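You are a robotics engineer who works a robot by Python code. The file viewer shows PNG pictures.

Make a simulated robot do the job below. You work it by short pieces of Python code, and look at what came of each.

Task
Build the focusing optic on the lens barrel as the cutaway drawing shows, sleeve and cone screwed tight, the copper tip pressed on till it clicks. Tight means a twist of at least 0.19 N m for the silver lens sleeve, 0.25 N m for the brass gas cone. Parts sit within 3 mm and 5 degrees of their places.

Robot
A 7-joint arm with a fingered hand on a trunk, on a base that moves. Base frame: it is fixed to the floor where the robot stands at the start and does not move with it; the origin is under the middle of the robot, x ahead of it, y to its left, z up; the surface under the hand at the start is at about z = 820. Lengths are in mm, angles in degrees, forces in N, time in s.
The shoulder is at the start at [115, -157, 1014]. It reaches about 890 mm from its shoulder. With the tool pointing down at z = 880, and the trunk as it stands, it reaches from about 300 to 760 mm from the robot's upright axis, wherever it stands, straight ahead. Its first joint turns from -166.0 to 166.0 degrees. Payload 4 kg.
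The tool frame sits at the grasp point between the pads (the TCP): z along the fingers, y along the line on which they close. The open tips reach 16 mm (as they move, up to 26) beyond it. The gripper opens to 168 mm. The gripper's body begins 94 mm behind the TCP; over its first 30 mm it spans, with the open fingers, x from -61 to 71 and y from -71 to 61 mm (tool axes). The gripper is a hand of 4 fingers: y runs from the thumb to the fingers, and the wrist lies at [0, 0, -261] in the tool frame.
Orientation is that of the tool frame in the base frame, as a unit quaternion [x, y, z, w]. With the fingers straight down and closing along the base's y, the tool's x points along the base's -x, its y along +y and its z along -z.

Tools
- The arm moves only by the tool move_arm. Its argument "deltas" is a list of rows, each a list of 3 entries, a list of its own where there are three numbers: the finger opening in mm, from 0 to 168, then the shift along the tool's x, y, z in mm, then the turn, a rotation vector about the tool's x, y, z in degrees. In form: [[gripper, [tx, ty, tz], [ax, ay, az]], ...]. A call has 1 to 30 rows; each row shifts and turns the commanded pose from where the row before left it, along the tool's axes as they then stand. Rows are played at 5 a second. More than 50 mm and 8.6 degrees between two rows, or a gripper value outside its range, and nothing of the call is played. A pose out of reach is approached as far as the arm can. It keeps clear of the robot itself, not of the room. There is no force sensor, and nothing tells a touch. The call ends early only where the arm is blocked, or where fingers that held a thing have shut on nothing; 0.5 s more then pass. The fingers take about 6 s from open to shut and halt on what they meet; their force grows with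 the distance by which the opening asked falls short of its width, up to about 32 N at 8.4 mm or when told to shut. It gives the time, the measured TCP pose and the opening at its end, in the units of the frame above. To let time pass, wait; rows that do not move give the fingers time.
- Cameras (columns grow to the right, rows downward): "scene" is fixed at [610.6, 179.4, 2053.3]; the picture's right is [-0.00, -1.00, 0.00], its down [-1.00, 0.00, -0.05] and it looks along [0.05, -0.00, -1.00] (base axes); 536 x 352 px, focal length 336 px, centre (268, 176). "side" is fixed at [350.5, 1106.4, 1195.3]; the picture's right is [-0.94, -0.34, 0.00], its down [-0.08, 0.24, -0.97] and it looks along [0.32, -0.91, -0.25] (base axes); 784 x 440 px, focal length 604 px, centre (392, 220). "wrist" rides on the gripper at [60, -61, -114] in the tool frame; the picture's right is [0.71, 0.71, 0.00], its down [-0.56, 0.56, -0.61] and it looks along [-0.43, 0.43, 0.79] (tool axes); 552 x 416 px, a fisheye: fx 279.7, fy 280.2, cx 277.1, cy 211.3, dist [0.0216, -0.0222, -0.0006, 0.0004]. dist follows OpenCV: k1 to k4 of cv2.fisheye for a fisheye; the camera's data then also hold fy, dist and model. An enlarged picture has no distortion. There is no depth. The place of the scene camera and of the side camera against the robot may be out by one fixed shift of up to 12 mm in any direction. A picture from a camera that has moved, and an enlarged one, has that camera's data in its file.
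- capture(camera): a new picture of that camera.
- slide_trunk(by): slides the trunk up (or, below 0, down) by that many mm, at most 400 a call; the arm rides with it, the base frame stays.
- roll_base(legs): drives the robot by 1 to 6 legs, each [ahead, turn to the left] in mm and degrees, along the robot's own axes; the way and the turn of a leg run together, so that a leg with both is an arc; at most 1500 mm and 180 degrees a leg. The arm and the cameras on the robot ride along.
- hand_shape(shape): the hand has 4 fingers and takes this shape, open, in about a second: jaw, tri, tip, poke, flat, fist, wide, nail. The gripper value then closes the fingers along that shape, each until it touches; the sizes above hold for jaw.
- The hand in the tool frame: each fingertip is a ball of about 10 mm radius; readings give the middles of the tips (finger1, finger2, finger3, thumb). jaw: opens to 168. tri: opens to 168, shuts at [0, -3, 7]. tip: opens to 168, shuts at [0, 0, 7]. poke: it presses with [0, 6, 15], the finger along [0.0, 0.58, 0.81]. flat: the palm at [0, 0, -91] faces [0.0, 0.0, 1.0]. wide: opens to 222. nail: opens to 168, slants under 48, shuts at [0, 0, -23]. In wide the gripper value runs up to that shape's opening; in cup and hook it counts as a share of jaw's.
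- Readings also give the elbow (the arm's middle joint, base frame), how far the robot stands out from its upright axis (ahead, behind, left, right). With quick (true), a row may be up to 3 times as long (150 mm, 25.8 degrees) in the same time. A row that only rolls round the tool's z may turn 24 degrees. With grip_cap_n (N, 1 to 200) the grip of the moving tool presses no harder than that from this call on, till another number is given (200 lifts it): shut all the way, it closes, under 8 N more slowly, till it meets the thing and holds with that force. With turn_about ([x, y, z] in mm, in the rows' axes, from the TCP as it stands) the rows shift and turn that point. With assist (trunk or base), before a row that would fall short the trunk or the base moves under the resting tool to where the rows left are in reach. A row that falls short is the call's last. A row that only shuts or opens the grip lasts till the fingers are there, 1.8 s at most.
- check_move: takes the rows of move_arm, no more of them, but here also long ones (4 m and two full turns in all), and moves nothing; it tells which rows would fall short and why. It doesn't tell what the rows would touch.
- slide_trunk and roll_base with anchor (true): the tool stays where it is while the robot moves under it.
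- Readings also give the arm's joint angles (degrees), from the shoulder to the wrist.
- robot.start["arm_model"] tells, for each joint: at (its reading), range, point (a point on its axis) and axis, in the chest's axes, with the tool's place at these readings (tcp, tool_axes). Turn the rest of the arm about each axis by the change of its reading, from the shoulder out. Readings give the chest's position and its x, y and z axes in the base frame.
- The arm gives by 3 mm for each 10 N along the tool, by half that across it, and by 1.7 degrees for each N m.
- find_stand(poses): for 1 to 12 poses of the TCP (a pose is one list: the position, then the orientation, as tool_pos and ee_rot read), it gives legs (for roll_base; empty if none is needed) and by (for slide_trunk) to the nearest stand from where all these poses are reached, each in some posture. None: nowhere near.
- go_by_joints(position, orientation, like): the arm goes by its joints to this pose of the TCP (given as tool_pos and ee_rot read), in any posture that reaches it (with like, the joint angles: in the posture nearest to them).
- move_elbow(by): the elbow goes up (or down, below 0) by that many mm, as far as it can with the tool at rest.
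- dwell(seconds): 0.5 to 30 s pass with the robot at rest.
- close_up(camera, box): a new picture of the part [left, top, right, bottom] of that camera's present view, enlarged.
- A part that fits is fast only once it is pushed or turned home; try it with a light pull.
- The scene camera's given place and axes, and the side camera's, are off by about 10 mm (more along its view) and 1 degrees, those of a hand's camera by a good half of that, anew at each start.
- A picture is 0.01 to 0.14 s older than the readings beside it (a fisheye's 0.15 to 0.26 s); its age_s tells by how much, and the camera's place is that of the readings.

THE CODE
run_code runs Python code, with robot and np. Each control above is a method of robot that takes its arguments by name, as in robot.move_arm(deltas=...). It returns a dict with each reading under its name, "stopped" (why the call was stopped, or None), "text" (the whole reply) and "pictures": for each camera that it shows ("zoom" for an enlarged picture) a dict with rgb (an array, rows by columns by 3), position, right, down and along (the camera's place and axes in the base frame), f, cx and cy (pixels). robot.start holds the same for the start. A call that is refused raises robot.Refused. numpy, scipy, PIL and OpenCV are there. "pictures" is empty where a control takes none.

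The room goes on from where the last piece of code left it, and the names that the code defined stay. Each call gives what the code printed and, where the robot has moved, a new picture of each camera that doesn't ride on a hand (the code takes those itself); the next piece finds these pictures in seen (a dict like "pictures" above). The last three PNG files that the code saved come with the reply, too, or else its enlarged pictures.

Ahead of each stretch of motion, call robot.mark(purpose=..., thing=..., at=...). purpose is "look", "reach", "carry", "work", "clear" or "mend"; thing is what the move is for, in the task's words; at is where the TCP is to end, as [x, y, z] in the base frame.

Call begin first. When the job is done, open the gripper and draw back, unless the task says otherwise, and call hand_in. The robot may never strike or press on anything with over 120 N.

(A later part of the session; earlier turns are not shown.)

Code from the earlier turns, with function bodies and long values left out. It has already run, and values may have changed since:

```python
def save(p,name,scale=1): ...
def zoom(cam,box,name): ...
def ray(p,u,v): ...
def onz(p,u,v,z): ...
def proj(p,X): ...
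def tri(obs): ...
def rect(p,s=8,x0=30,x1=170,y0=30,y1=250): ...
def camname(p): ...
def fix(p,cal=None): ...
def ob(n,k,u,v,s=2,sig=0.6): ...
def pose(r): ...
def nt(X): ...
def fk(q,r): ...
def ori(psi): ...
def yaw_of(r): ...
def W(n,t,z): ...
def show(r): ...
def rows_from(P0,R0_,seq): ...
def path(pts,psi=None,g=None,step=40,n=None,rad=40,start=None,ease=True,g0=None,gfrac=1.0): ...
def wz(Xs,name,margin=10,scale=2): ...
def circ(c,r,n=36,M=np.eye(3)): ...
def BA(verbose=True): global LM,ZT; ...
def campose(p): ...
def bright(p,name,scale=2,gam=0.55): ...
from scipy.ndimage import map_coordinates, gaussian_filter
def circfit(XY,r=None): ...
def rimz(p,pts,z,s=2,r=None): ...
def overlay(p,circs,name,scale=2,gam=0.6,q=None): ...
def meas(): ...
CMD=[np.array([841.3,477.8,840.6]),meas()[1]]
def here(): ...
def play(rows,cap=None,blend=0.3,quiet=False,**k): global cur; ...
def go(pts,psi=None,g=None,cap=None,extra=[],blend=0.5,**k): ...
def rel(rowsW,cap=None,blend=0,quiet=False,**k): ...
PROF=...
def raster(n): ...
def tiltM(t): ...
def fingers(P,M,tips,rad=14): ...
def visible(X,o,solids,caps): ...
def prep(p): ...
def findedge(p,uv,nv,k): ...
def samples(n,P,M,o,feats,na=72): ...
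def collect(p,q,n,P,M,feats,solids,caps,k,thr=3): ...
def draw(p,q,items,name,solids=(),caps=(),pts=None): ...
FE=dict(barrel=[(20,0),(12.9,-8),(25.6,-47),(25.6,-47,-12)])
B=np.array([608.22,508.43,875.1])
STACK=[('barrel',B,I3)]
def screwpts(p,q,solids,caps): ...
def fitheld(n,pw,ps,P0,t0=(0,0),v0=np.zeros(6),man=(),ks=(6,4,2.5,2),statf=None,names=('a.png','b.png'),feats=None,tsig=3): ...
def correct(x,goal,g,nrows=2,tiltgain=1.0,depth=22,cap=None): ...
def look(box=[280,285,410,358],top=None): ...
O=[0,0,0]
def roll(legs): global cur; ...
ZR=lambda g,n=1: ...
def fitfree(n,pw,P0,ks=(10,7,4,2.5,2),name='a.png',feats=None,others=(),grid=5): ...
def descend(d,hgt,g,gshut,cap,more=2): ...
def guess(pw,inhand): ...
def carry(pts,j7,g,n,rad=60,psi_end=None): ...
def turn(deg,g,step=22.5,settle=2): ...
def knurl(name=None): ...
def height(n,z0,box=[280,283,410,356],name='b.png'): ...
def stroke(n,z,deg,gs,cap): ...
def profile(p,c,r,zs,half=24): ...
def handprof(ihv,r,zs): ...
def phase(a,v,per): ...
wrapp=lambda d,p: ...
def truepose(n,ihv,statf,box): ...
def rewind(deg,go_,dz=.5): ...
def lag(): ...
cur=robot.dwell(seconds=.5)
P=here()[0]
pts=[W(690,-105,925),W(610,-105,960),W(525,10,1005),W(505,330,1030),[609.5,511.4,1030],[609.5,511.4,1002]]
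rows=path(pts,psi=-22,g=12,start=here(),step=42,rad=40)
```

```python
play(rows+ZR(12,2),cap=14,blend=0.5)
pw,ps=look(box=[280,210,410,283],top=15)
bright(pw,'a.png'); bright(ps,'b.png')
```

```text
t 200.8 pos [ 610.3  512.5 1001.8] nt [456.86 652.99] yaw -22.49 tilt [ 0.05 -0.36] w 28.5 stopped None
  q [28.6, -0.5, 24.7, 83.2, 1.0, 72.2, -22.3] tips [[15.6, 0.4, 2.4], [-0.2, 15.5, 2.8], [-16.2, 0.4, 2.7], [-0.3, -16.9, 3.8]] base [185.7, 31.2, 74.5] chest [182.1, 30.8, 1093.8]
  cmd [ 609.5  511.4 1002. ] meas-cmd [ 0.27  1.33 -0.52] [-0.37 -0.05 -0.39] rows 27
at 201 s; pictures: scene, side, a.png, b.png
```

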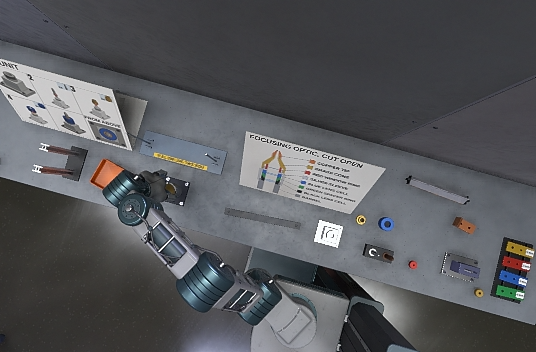

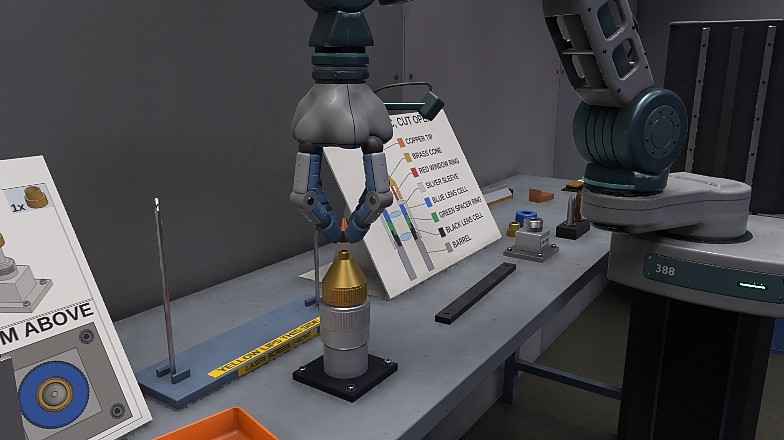

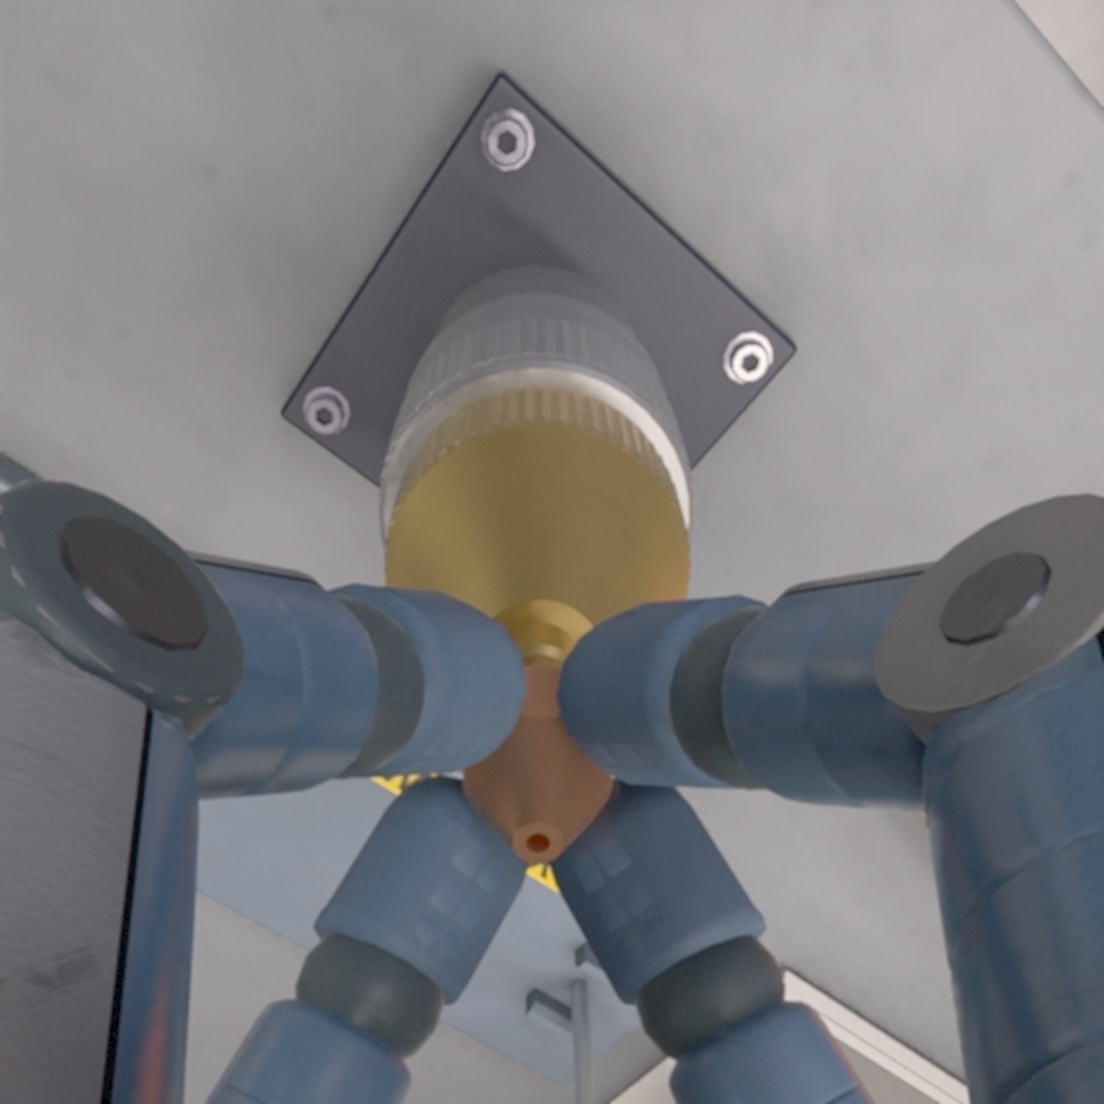

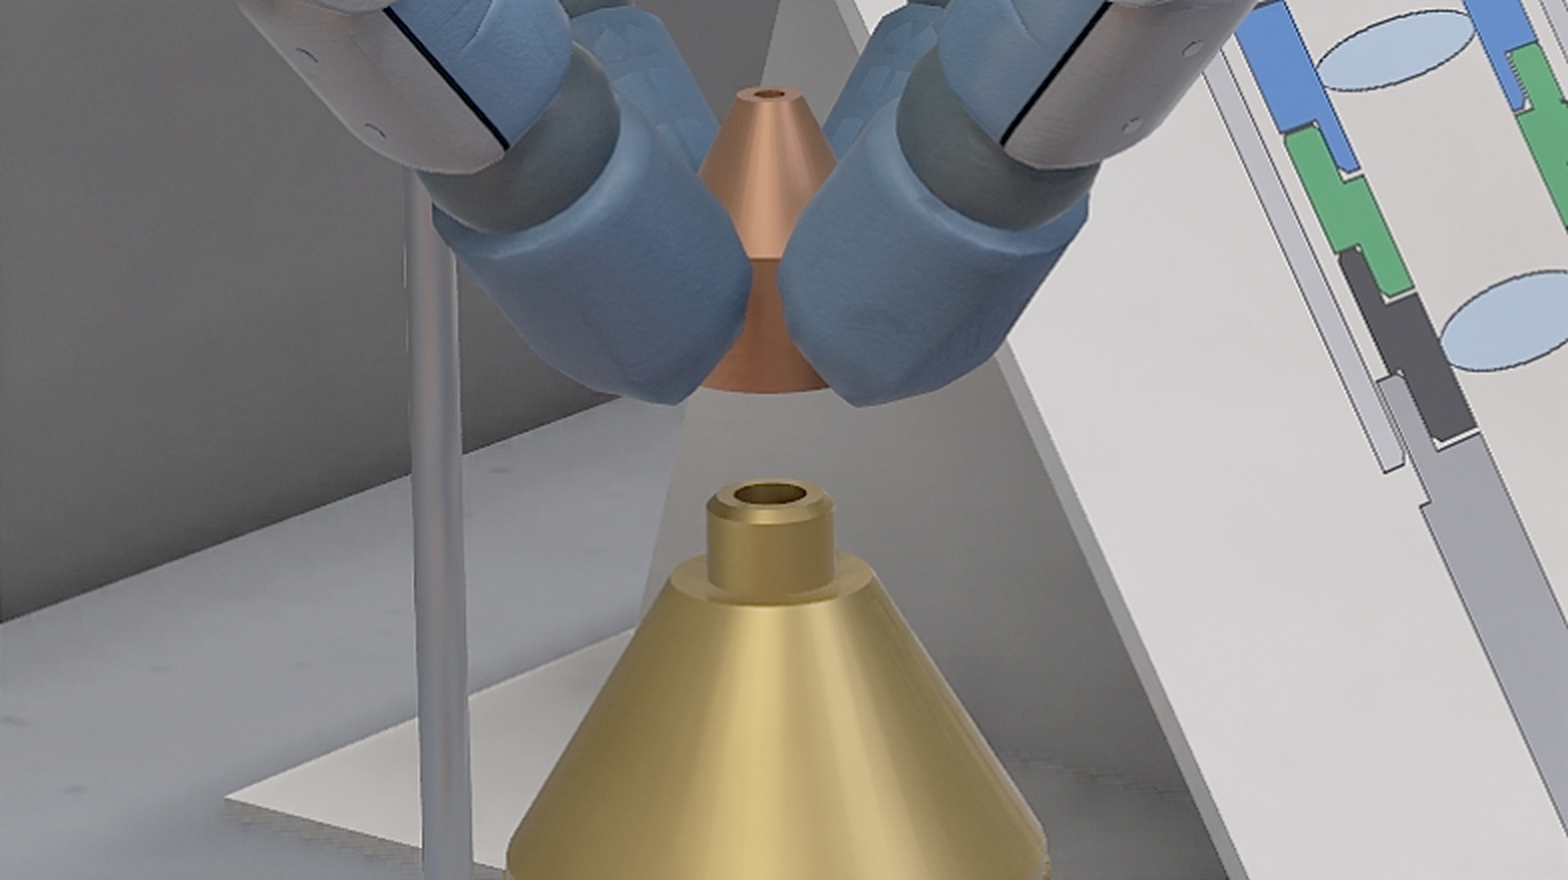

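```python
SF2={'barrel':[(25.9,-47)],'sleeve':[(28.7,0)],'cone':[(25.4,21),(9.5,48)]}
try:
    x=fitheld('tip',pw,ps,**guess(pw,('tip',np.array([-0.3,-1,17.]))),statf=SF2,ks=(5,4,3,2,2))
    print(x)
except Exception as e:
    import traceback; traceback.print_exc()
```

```text
screws seen 3 shift [-1.5 -3.6  1. ]
  w part [(0, 1, 0.42), (2, 70, 0.23), (3, 72, 0.51)]
  s part [(0, 18, 0.21), (2, 69, 0.22), (3, 72, 0.19)]
  w barrel [(0, 15, 0.08)]
  w sleeve [(0, 29, 0.17)]
  w cone [(0, 36, 0.56), (1, 18, 0.03)]
  screws [array([-0.17,  0.03]), array([-0.13,  0.13]), array([ 0.23, -0.38])]
view [-2.67 -1.68 -2.93 -0.04 -0.05  0.09] 
part-B [ -0.6   -0.44 110.33] tilt [ 0.3  -0.64] sd [0.26 0.34 0.04 0.56 0.68] 
tool-B [ -0.7    0.79 127.41] tool lean [-0.09  0.34] in hand [-0.5  -1.02 17.09]
[ -2.67  -1.68  -2.93  -0.04  -0.05   0.09 607.62 507.99 985.43   0.3   -0.64]
at 201 s; pictures: a.png, b.png
```

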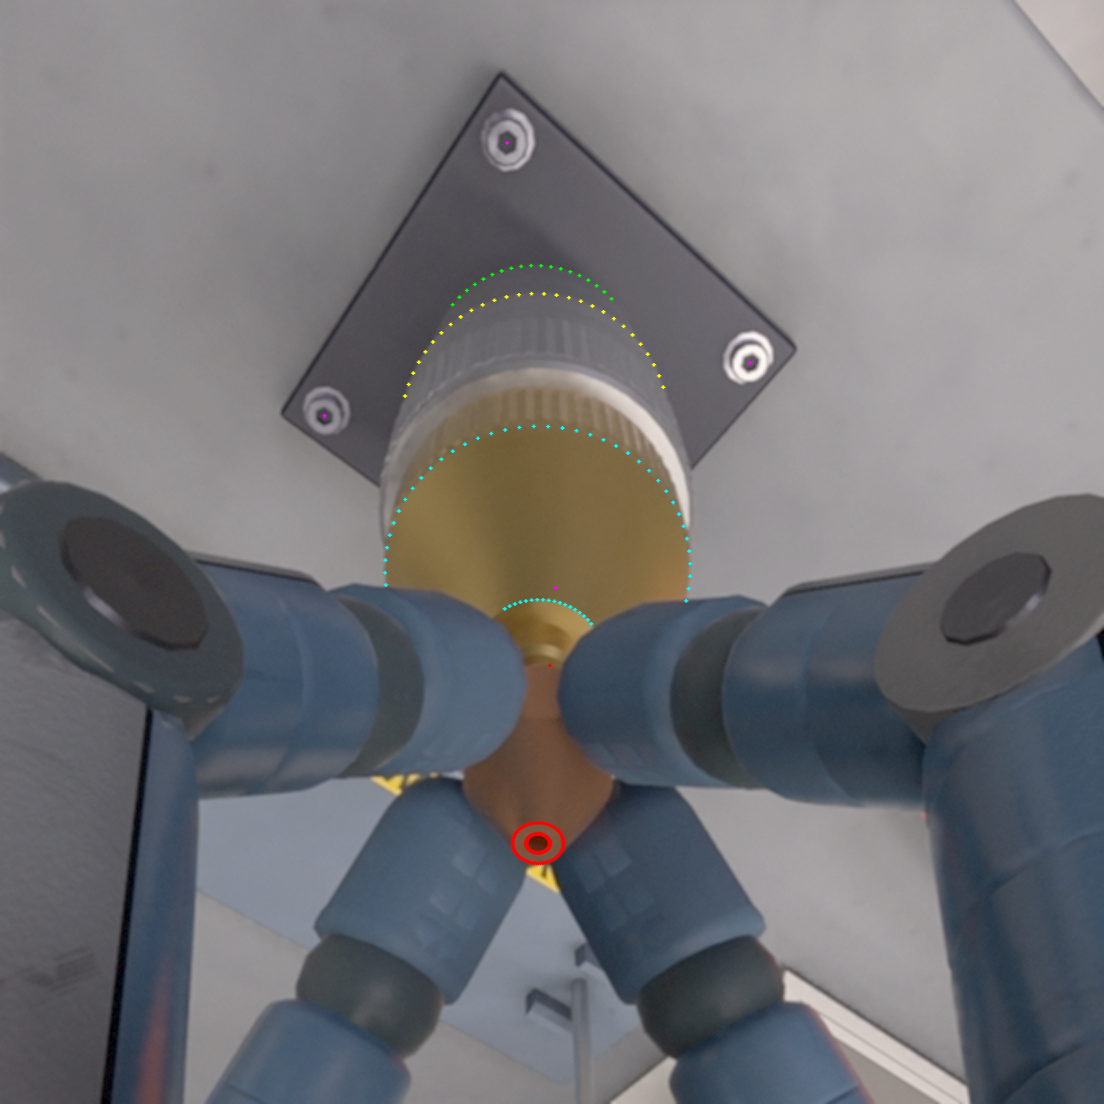

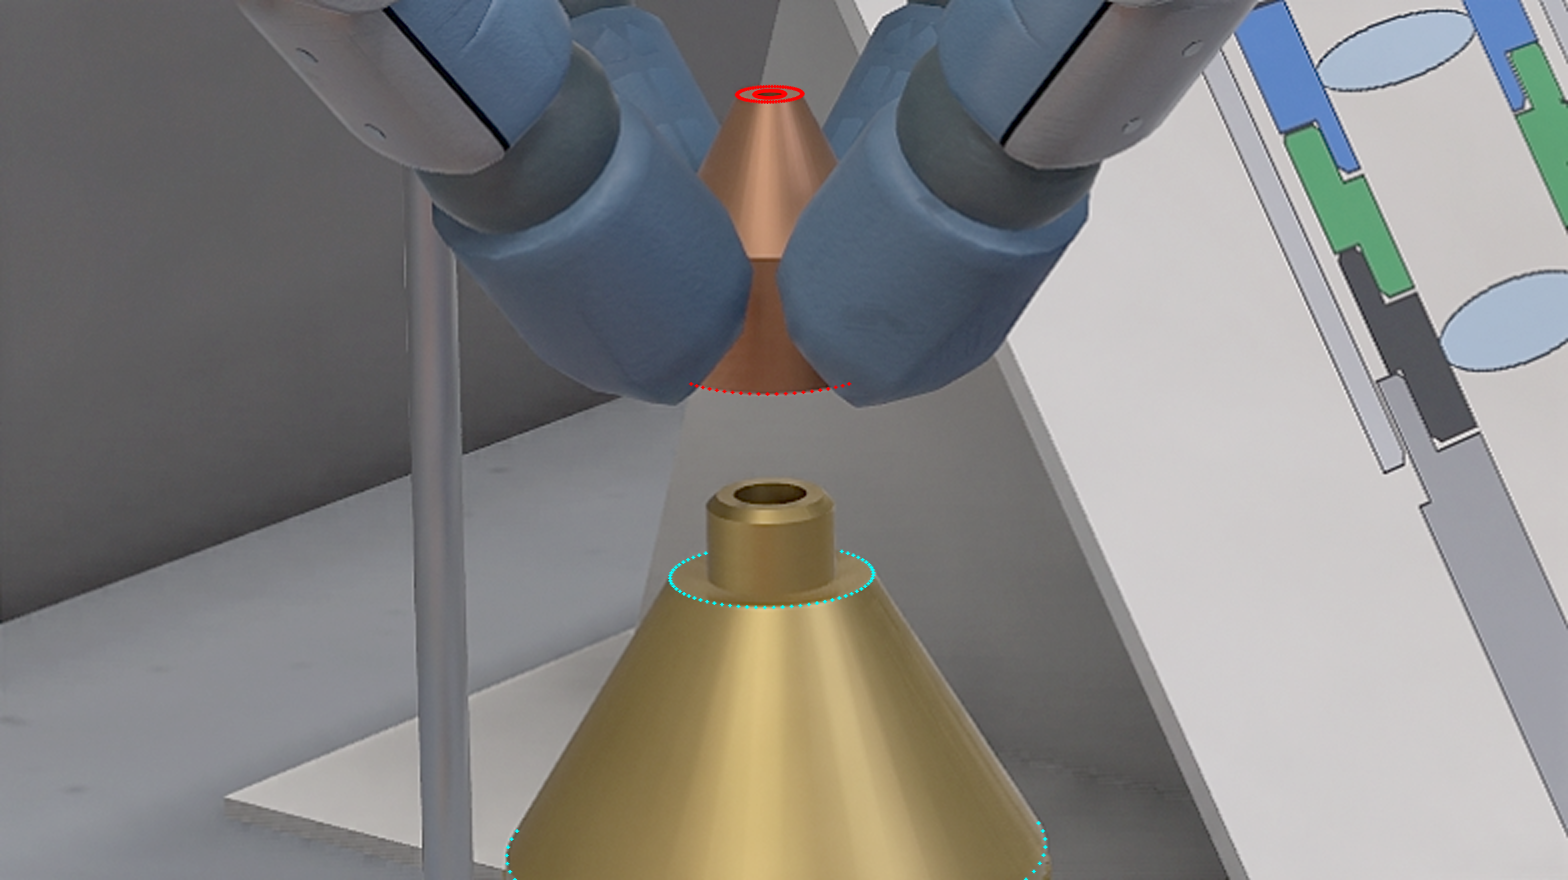

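```python
rel([[12,[0.3,0.2,-4]],[12,[0.2,0.1,-4.5]],[12,[0,0,-3]],[12,[0,0,-1.7]],[12,O],[12,O]],cap=14)
def tipfit():
    global pw,ps,x
    pw,ps=look(box=[280,215,410,288],top=15)
    x=fitheld('tip',pw,ps,**guess(pw,('tip',np.array([-0.5,-1,17.1]))),statf={'barrel':[(25.9,-47)],'sleeve':[(28.7,0)],'cone':[(25.4,21)]},ks=(5,4,3,2,2))
tipfit()
```

```text
t 202.5 pos [610.3 512.4 989.5] nt [456.89 652.9 ] yaw -22.37 tilt [ 0.07 -0.25] w 28.5 stopped None
  q [28.7, -0.4, 25.3, 85.1, 0.8, 69.7, -22.2] tips [[15.6, 0.4, 2.4], [-0.2, 15.5, 2.8], [-16.2, 0.4, 2.7], [-0.3, -16.9, 3.8]] base [185.7, 31.2, 74.5] chest [182.1, 31.0, 1093.8]
  cmd [610.14 512.37 988.54] meas-cmd [-0.48 -0.27  0.98] [-0.06 -0.08 -0.15] rows 6
screws seen 3 shift [-1.2 -2.4 -1. ]
  w part [(0, 2, 0.17), (2, 72, 0.2), (3, 72, 0.41)]
  s part [(0, 17, 0.23), (2, 71, 0.72), (3, 72, 0.15)]
  w barrel [(0, 15, 0.04)]
  w sleeve [(0, 29, 0.24)]
  w cone [(0, 32, 0.57)]
  screws [array([-0.14, -0.05]), array([-0.03,  0.02]), array([ 0.26, -0.32])]
view [-1.65 -1.89 -1.03  0.   -0.08  0.06] 
part-B [-0.96  0.5  97.16] tilt [ 1.43 -3.16] sd [0.25 0.34 0.05 0.52 0.67] 
tool-B [ -0.44   0.82 114.08] tool lean [-0.14  0.28] in hand [ 0.43 -0.44 16.92]
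at 202 s; pictures: scene, side, a.png, b.png
```

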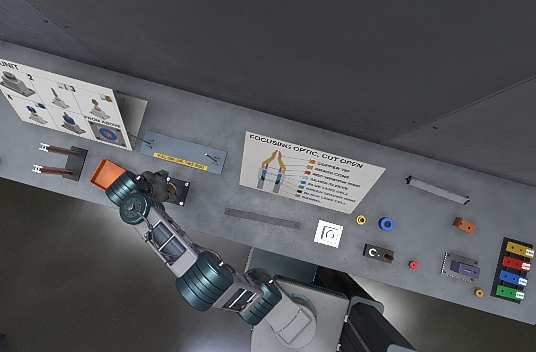

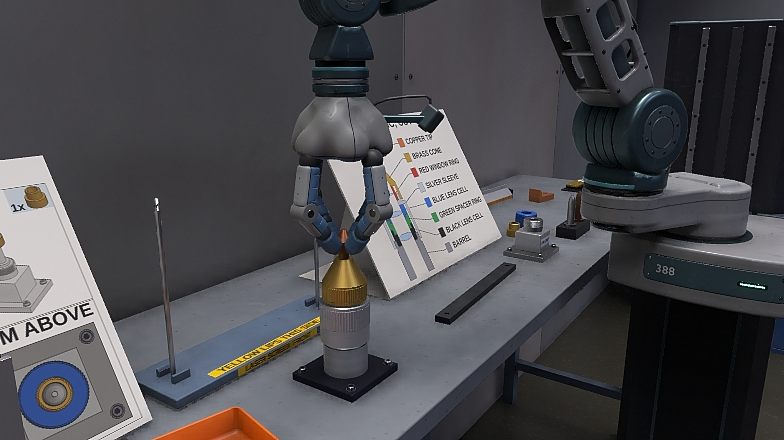

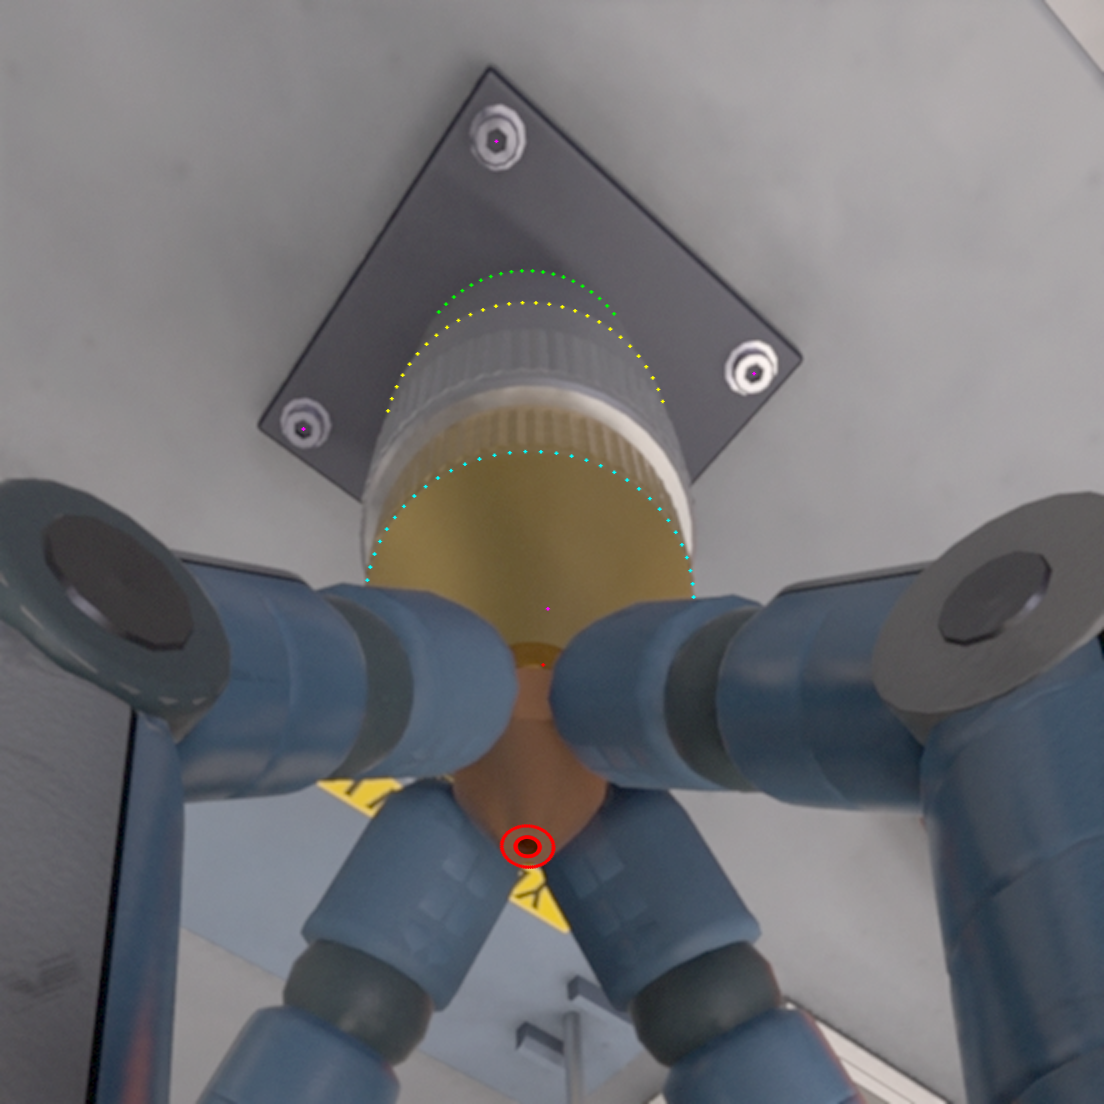

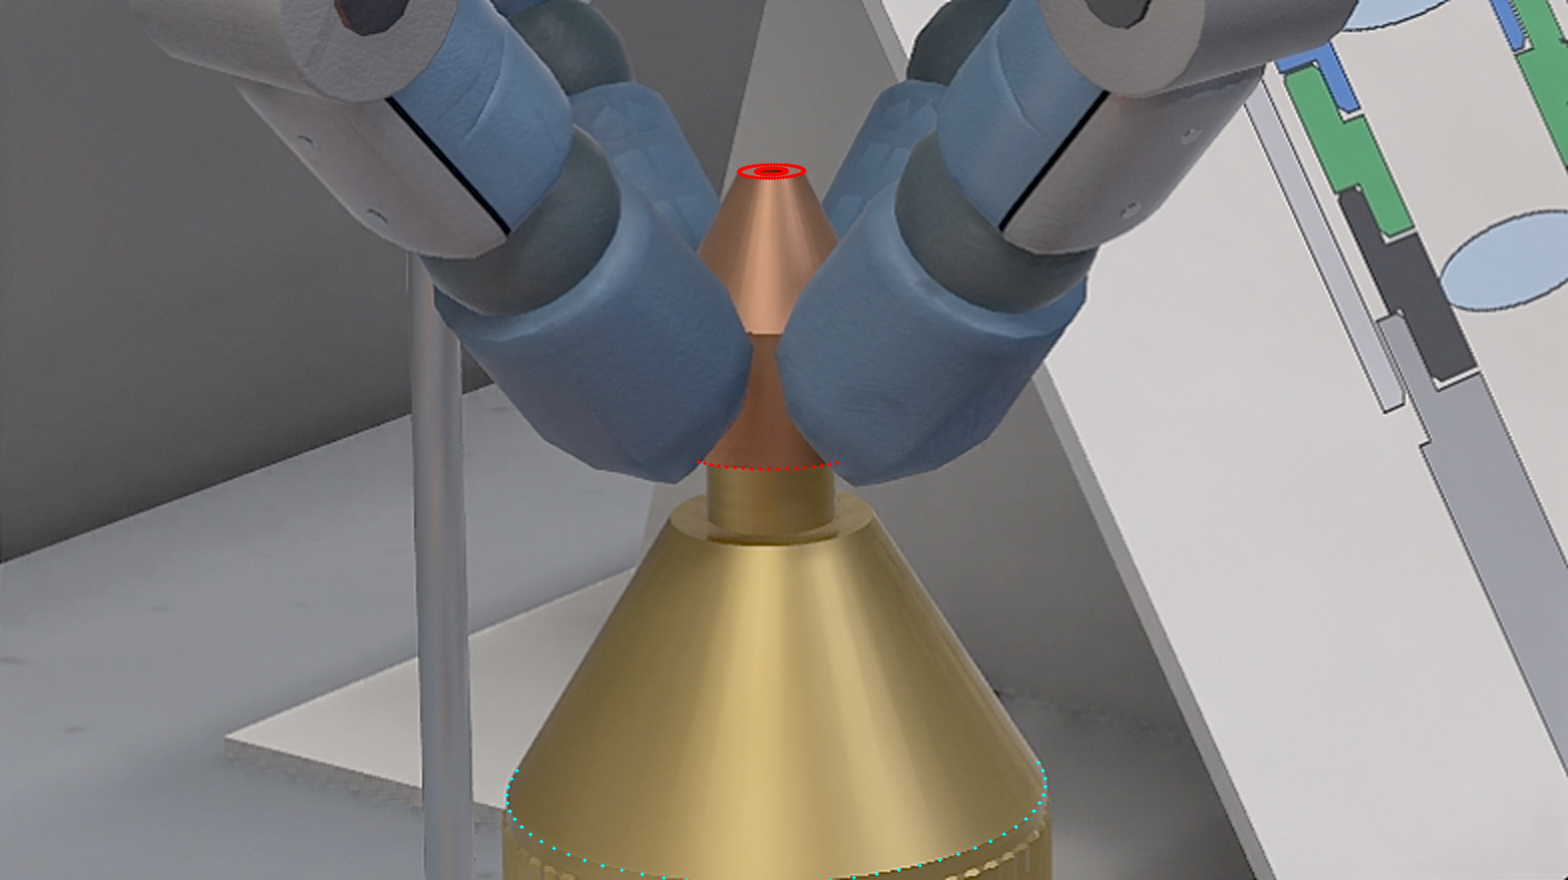

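```python
robot.mark(purpose='work',thing='copper tip',at=[610.3,512.7,979])
rel([[12,[0.2,0.3,-1.5]],[12,[0,0.1,-1.5]],[12,[0,0,-1.5]],[12,[0,0,-1.5]],[12,[0,0,-1.2]],[12,O],[12,O]],cap=14)
pw,ps=look(box=[280,215,410,288],top=15)
bright(pw,'a.png'); bright(ps,'c.png')
height('tip',91,box=[280,215,410,288])
```

```text
t 204.4 pos [611.2 512.8 985.7] nt [457.65 653.52] yaw -22.26 tilt [0.36 0.05] w 28.0 stopped None
  q [28.7, -0.4, 25.4, 85.7, 0.7, 68.7, -22.2] tips [[15.6, 0.4, 2.4], [-0.2, 15.5, 2.8], [-16.2, 0.4, 2.7], [-0.3, -16.9, 3.8]] base [185.7, 31.2, 74.5] chest [181.6, 30.6, 1093.8]
  cmd [610.34 512.77 981.34] meas-cmd [ 0.08 -0.71  4.83] [ 0.17 -0.29 -0.07] rows 7
tip side offset -0.30 height 89.99 39 0.23
at 204 s; pictures: scene, side, a.png, c.png, b.png
```

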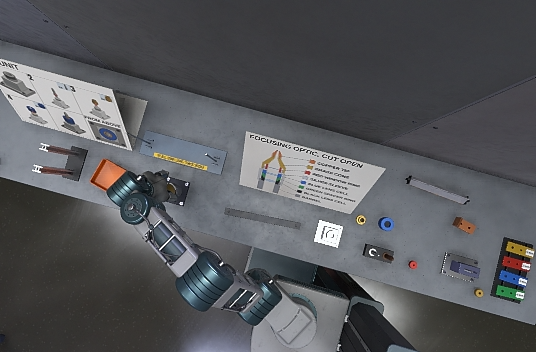

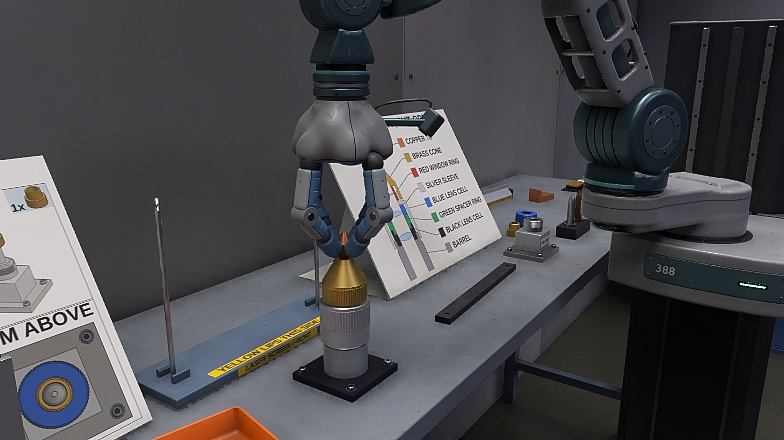

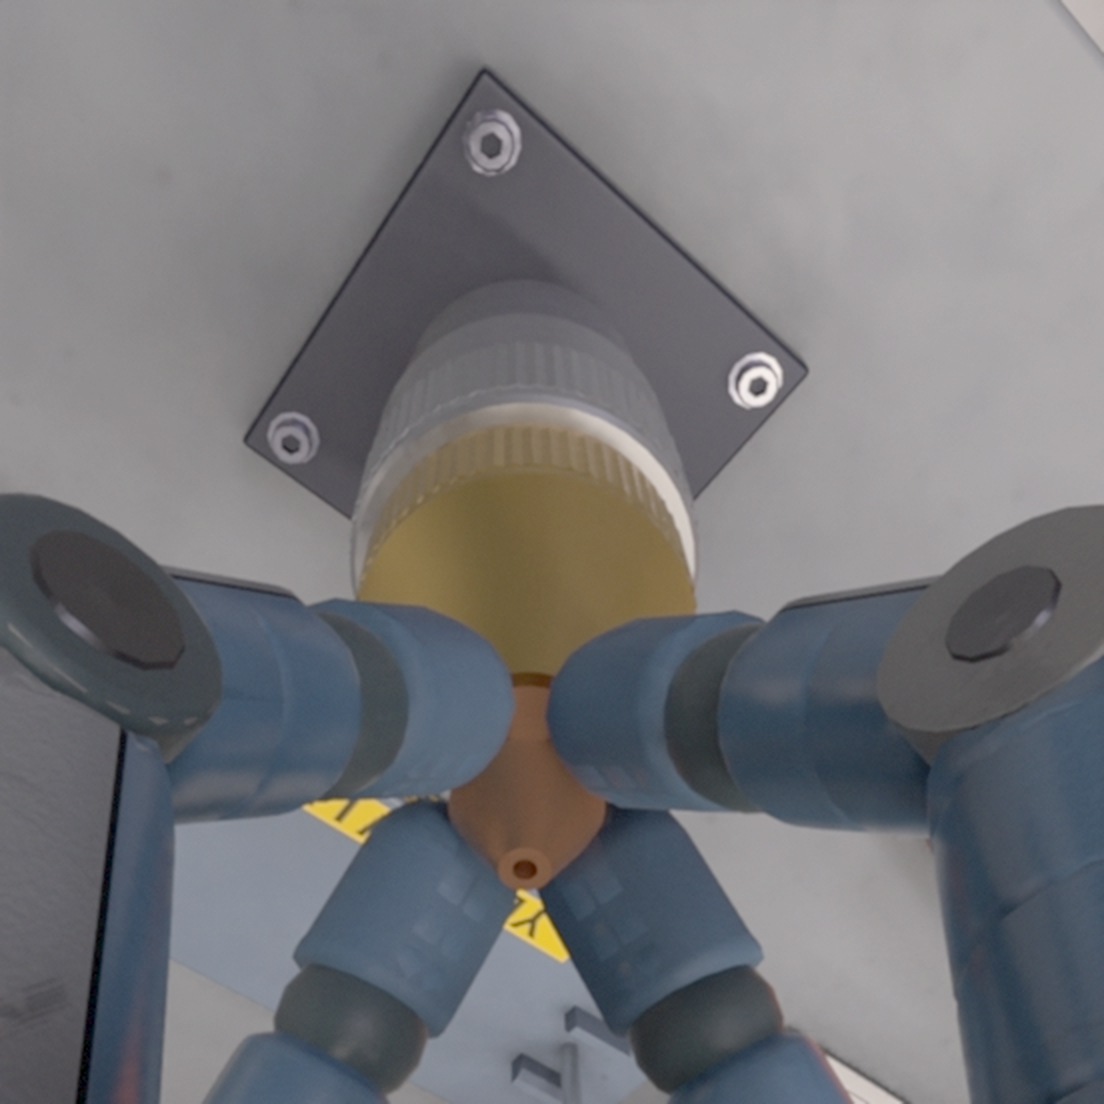

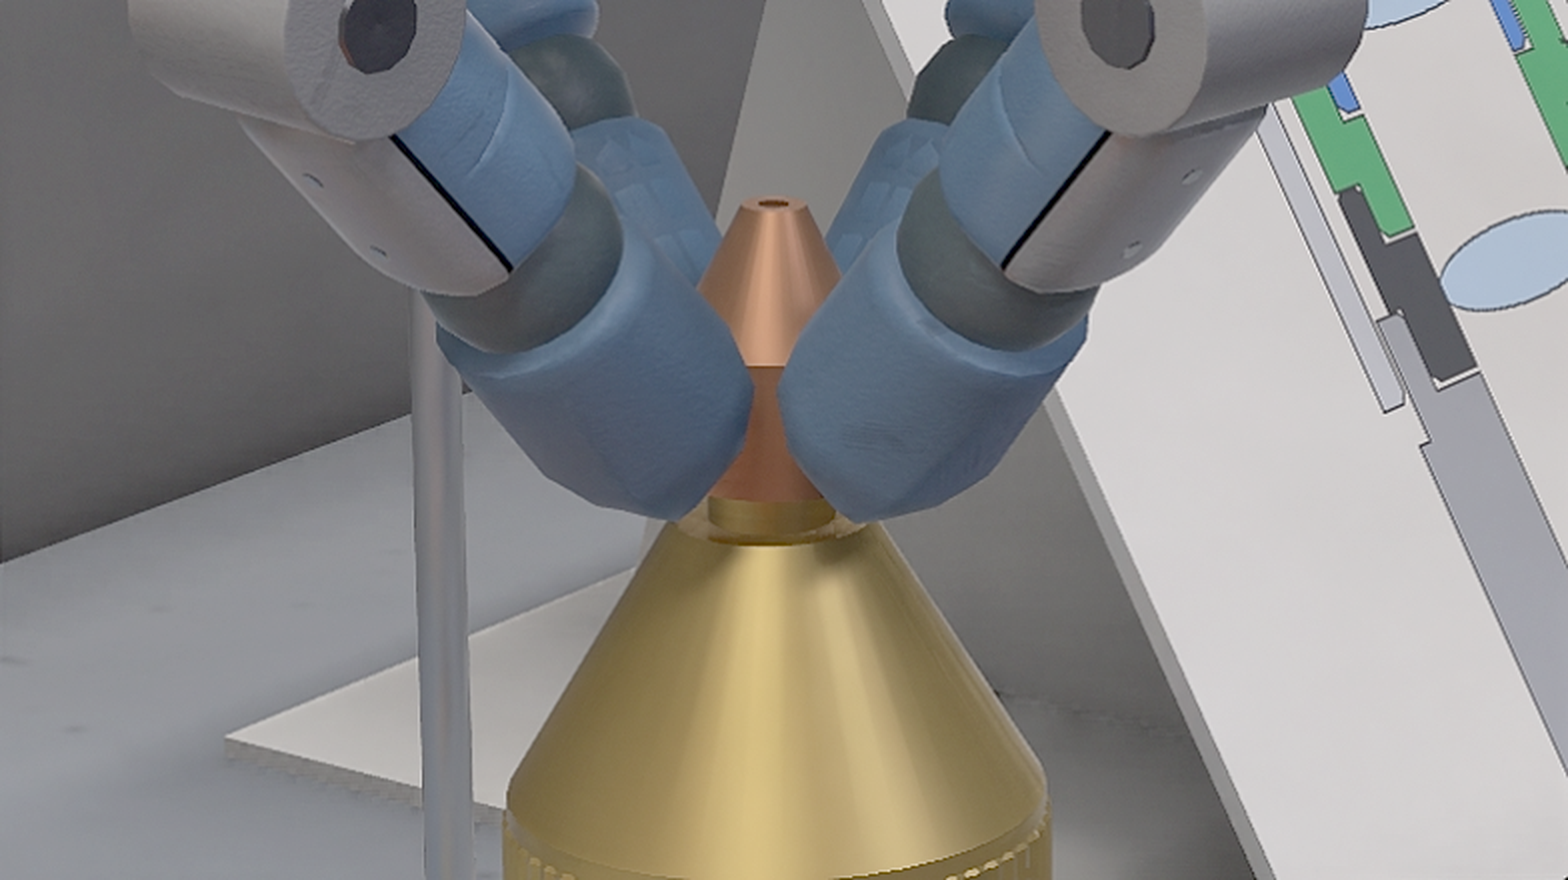

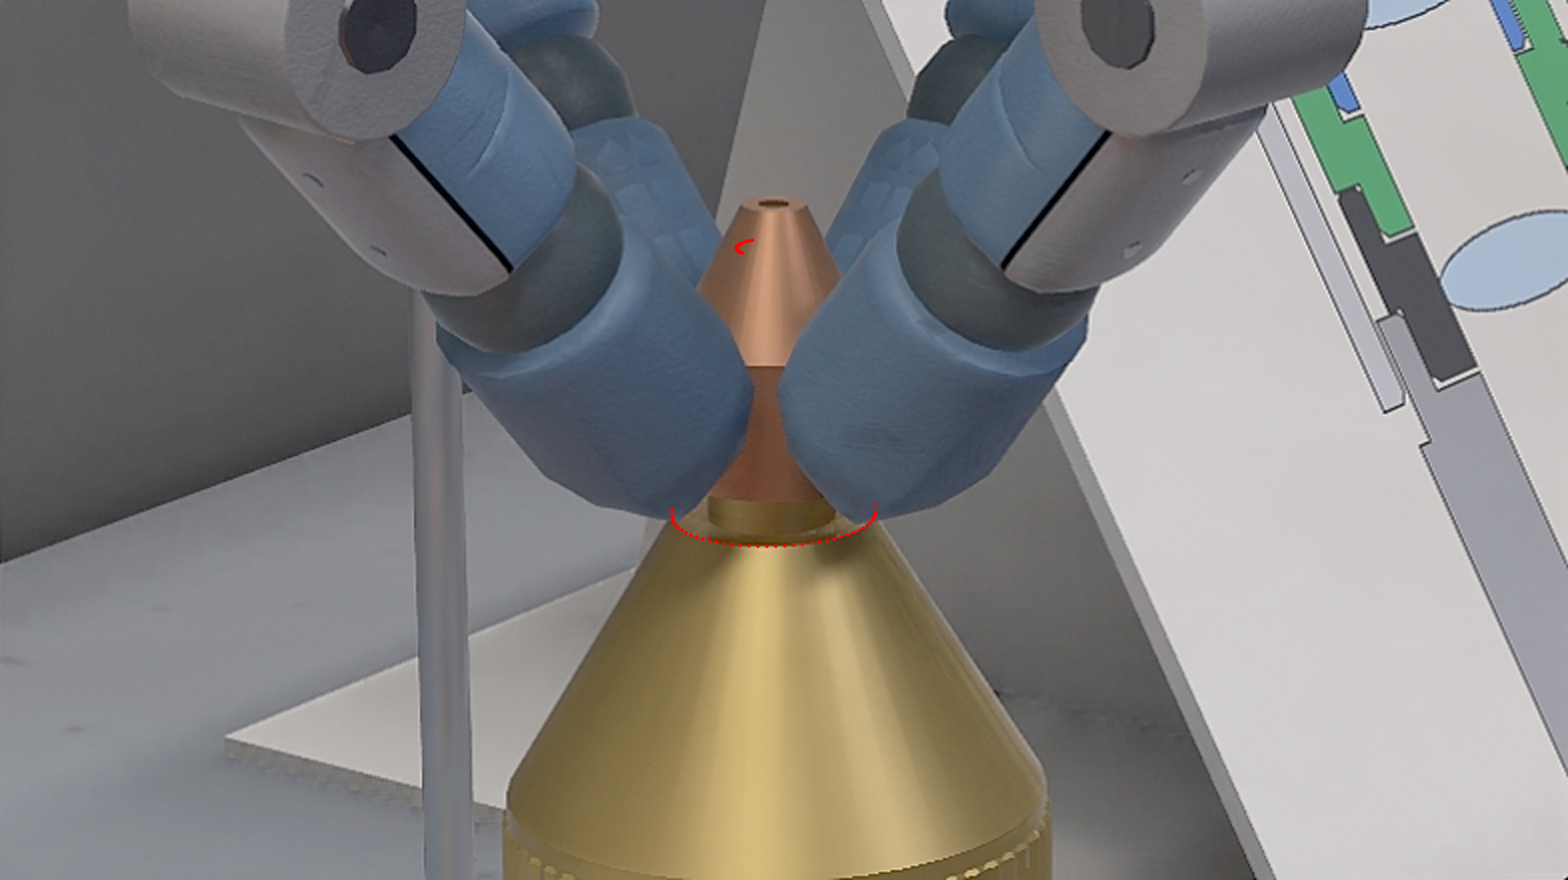

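```python
def tiph(name=None):
    ps=robot.close_up(camera='side',box=[280,215,410,288])['pictures']['zoom']; q=fix(ps); im=ps['rgb'].astype(float)
    zs=np.arange(130,108,-0.05); L=np.array([.91,.415,0]); D=np.array([.415,-.91,0])
    # far rim of the top face: first copper pixel from above
    val=np.zeros(len(zs))
    for s in np.linspace(-1,1,5):
        uv=proj(q,B+L*(s-.3)+D*2.9+np.outer(zs,[0,0,1]))-.5
        val+=map_coordinates(im[...,0]-im[...,2],uv.T[::-1],order=1)/5
    bg=np.median(val[:20]); i=np.argmax(val>bg+15); hi=val[i:i+12].max(); i=np.argmax(val>(bg+hi)/2)
    if name: bright(ps,name)
    return zs[i]-26
print('now',tiph())
for k in range(3):
    rel([[12,[0,0,-1.3]],[12,[0,0,-1.3]]],cap=24,quiet=True)
    h=tiph(); print('tip foot',h,cur['fingertips'])
    if h<91: break
tiph('b.png')
```

```text
now 94.14999999999776
  cmd [610.34 512.77 978.74] meas-cmd [ 0.4  -0.02  2.78] [ 0.18 -0.29 -0.09] rows 2
tip foot 90.84999999999701 [[15.3, -0.7, 3.2], [-0.8, 16.0, 1.5], [-16.2, 0.4, 2.7], [0.5, -16.7, 4.0]]
at 205 s; pictures: scene, side, b.png
```

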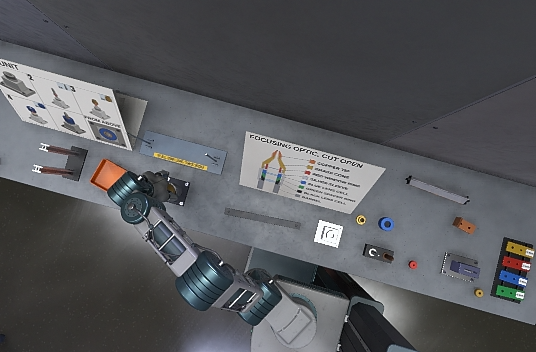

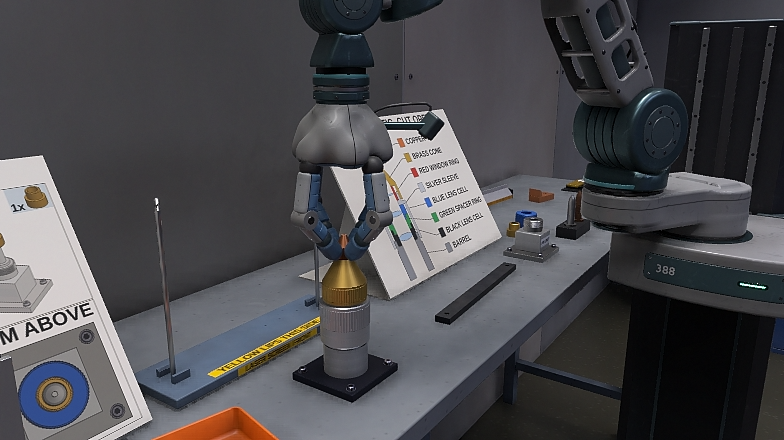

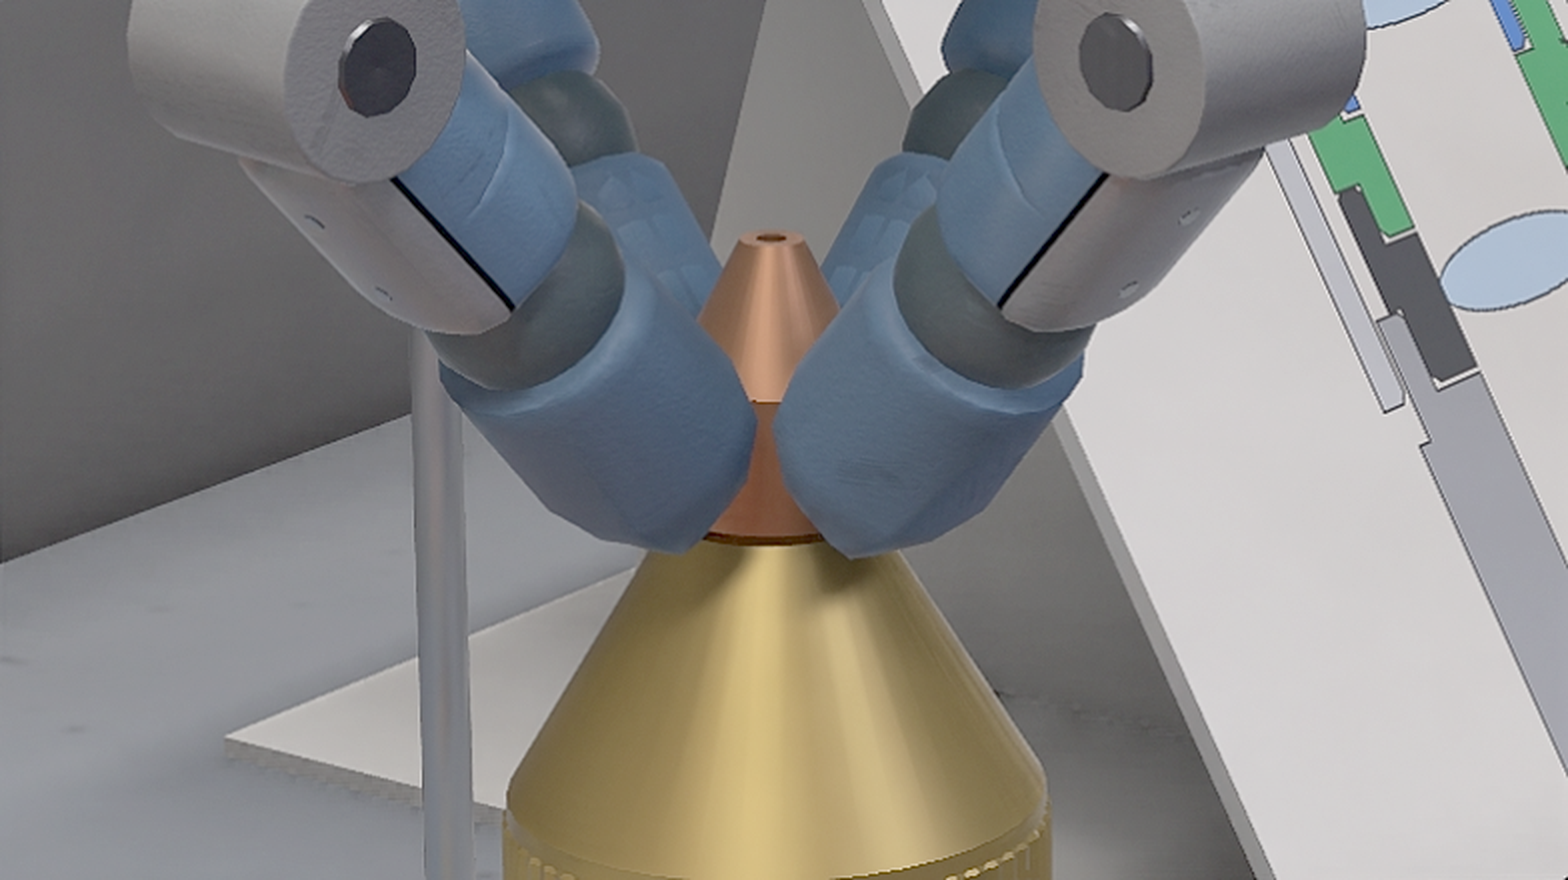

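```python
rel([[12,[0,0,-1.5]],[12,[0,0,-1.5]]],cap=24,quiet=True)
print('tip foot',tiph('b.png'),cur['fingertips'])
zoom('side',[325,238,365,268],'c.png');
```

```text
cmd [610.34 512.77 975.74] meas-cmd [-0.05  0.32  4.97] [ 0.25 -0.32 -0.06] rows 2
tip foot 89.8999999999968 [[15.3, -0.7, 3.2], [-0.8, 16.0, 1.5], [-16.2, 0.4, 2.7], [-0.1, -16.2, 3.3]]
at 206 s; pictures: scene, side, b.png, c.png
```

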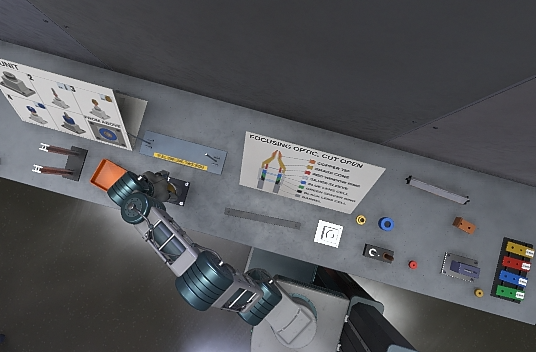

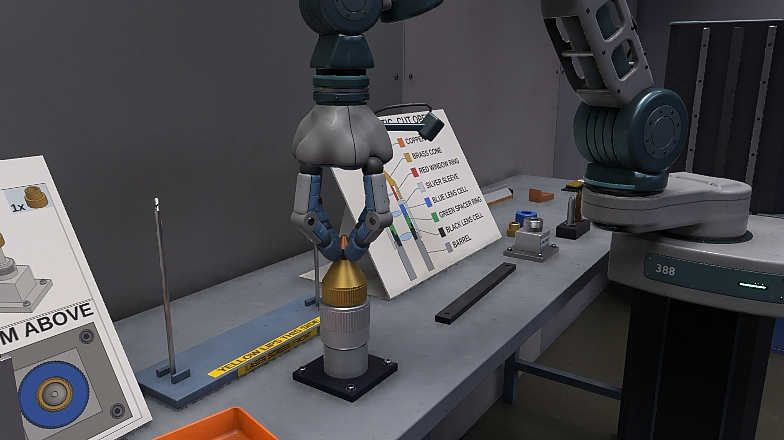

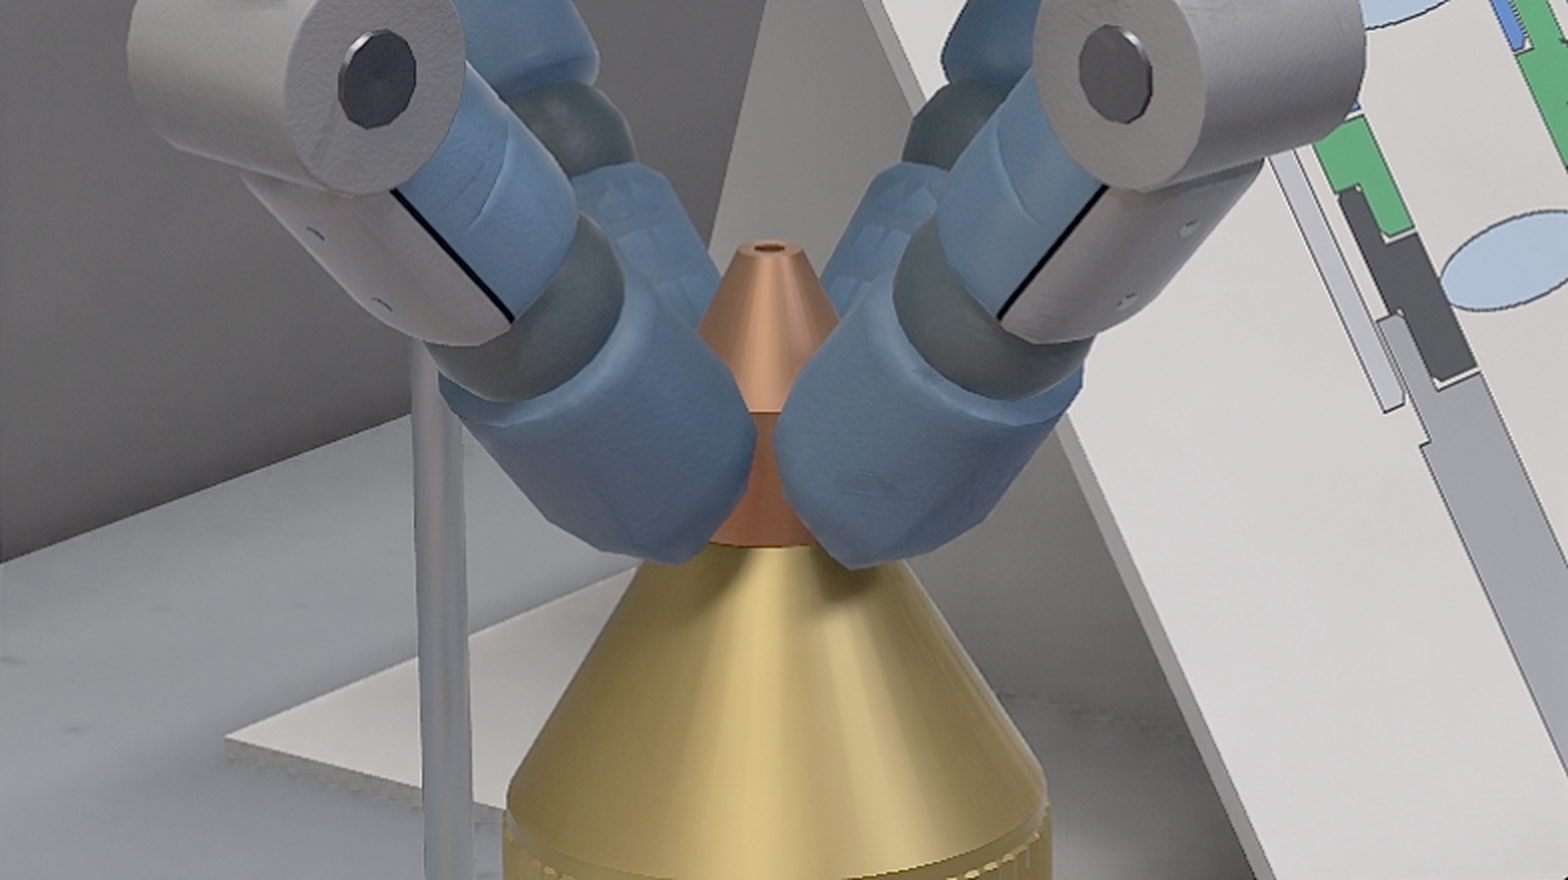

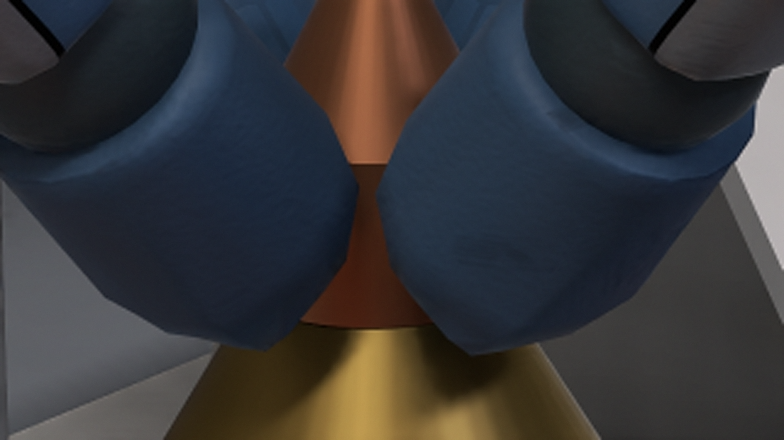

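```python
robot.mark(purpose='work',thing='copper tip',at=[610.3,512.8,982.7])
rel([[12,[0,0,2.5]],[12,[0,0,2.4]],[12,[0,0,1.2]],[12,[0,0,0.9]],[12,O]],cap=24,quiet=True)
print('tip foot',tiph('b.png'),cur['fingertips'])
```

```text
cmd [610.34 512.77 982.74] meas-cmd [-0.16 -0.28 -1.01] [-0.07 -0.01 -0.08] rows 5
tip foot 89.9499999999968 [[15.3, -0.7, 3.2], [-0.8, 16.0, 1.5], [-16.2, 0.4, 2.7], [-0.1, -17.3, 3.5]]
at 208 s; pictures: scene, side, b.png
```

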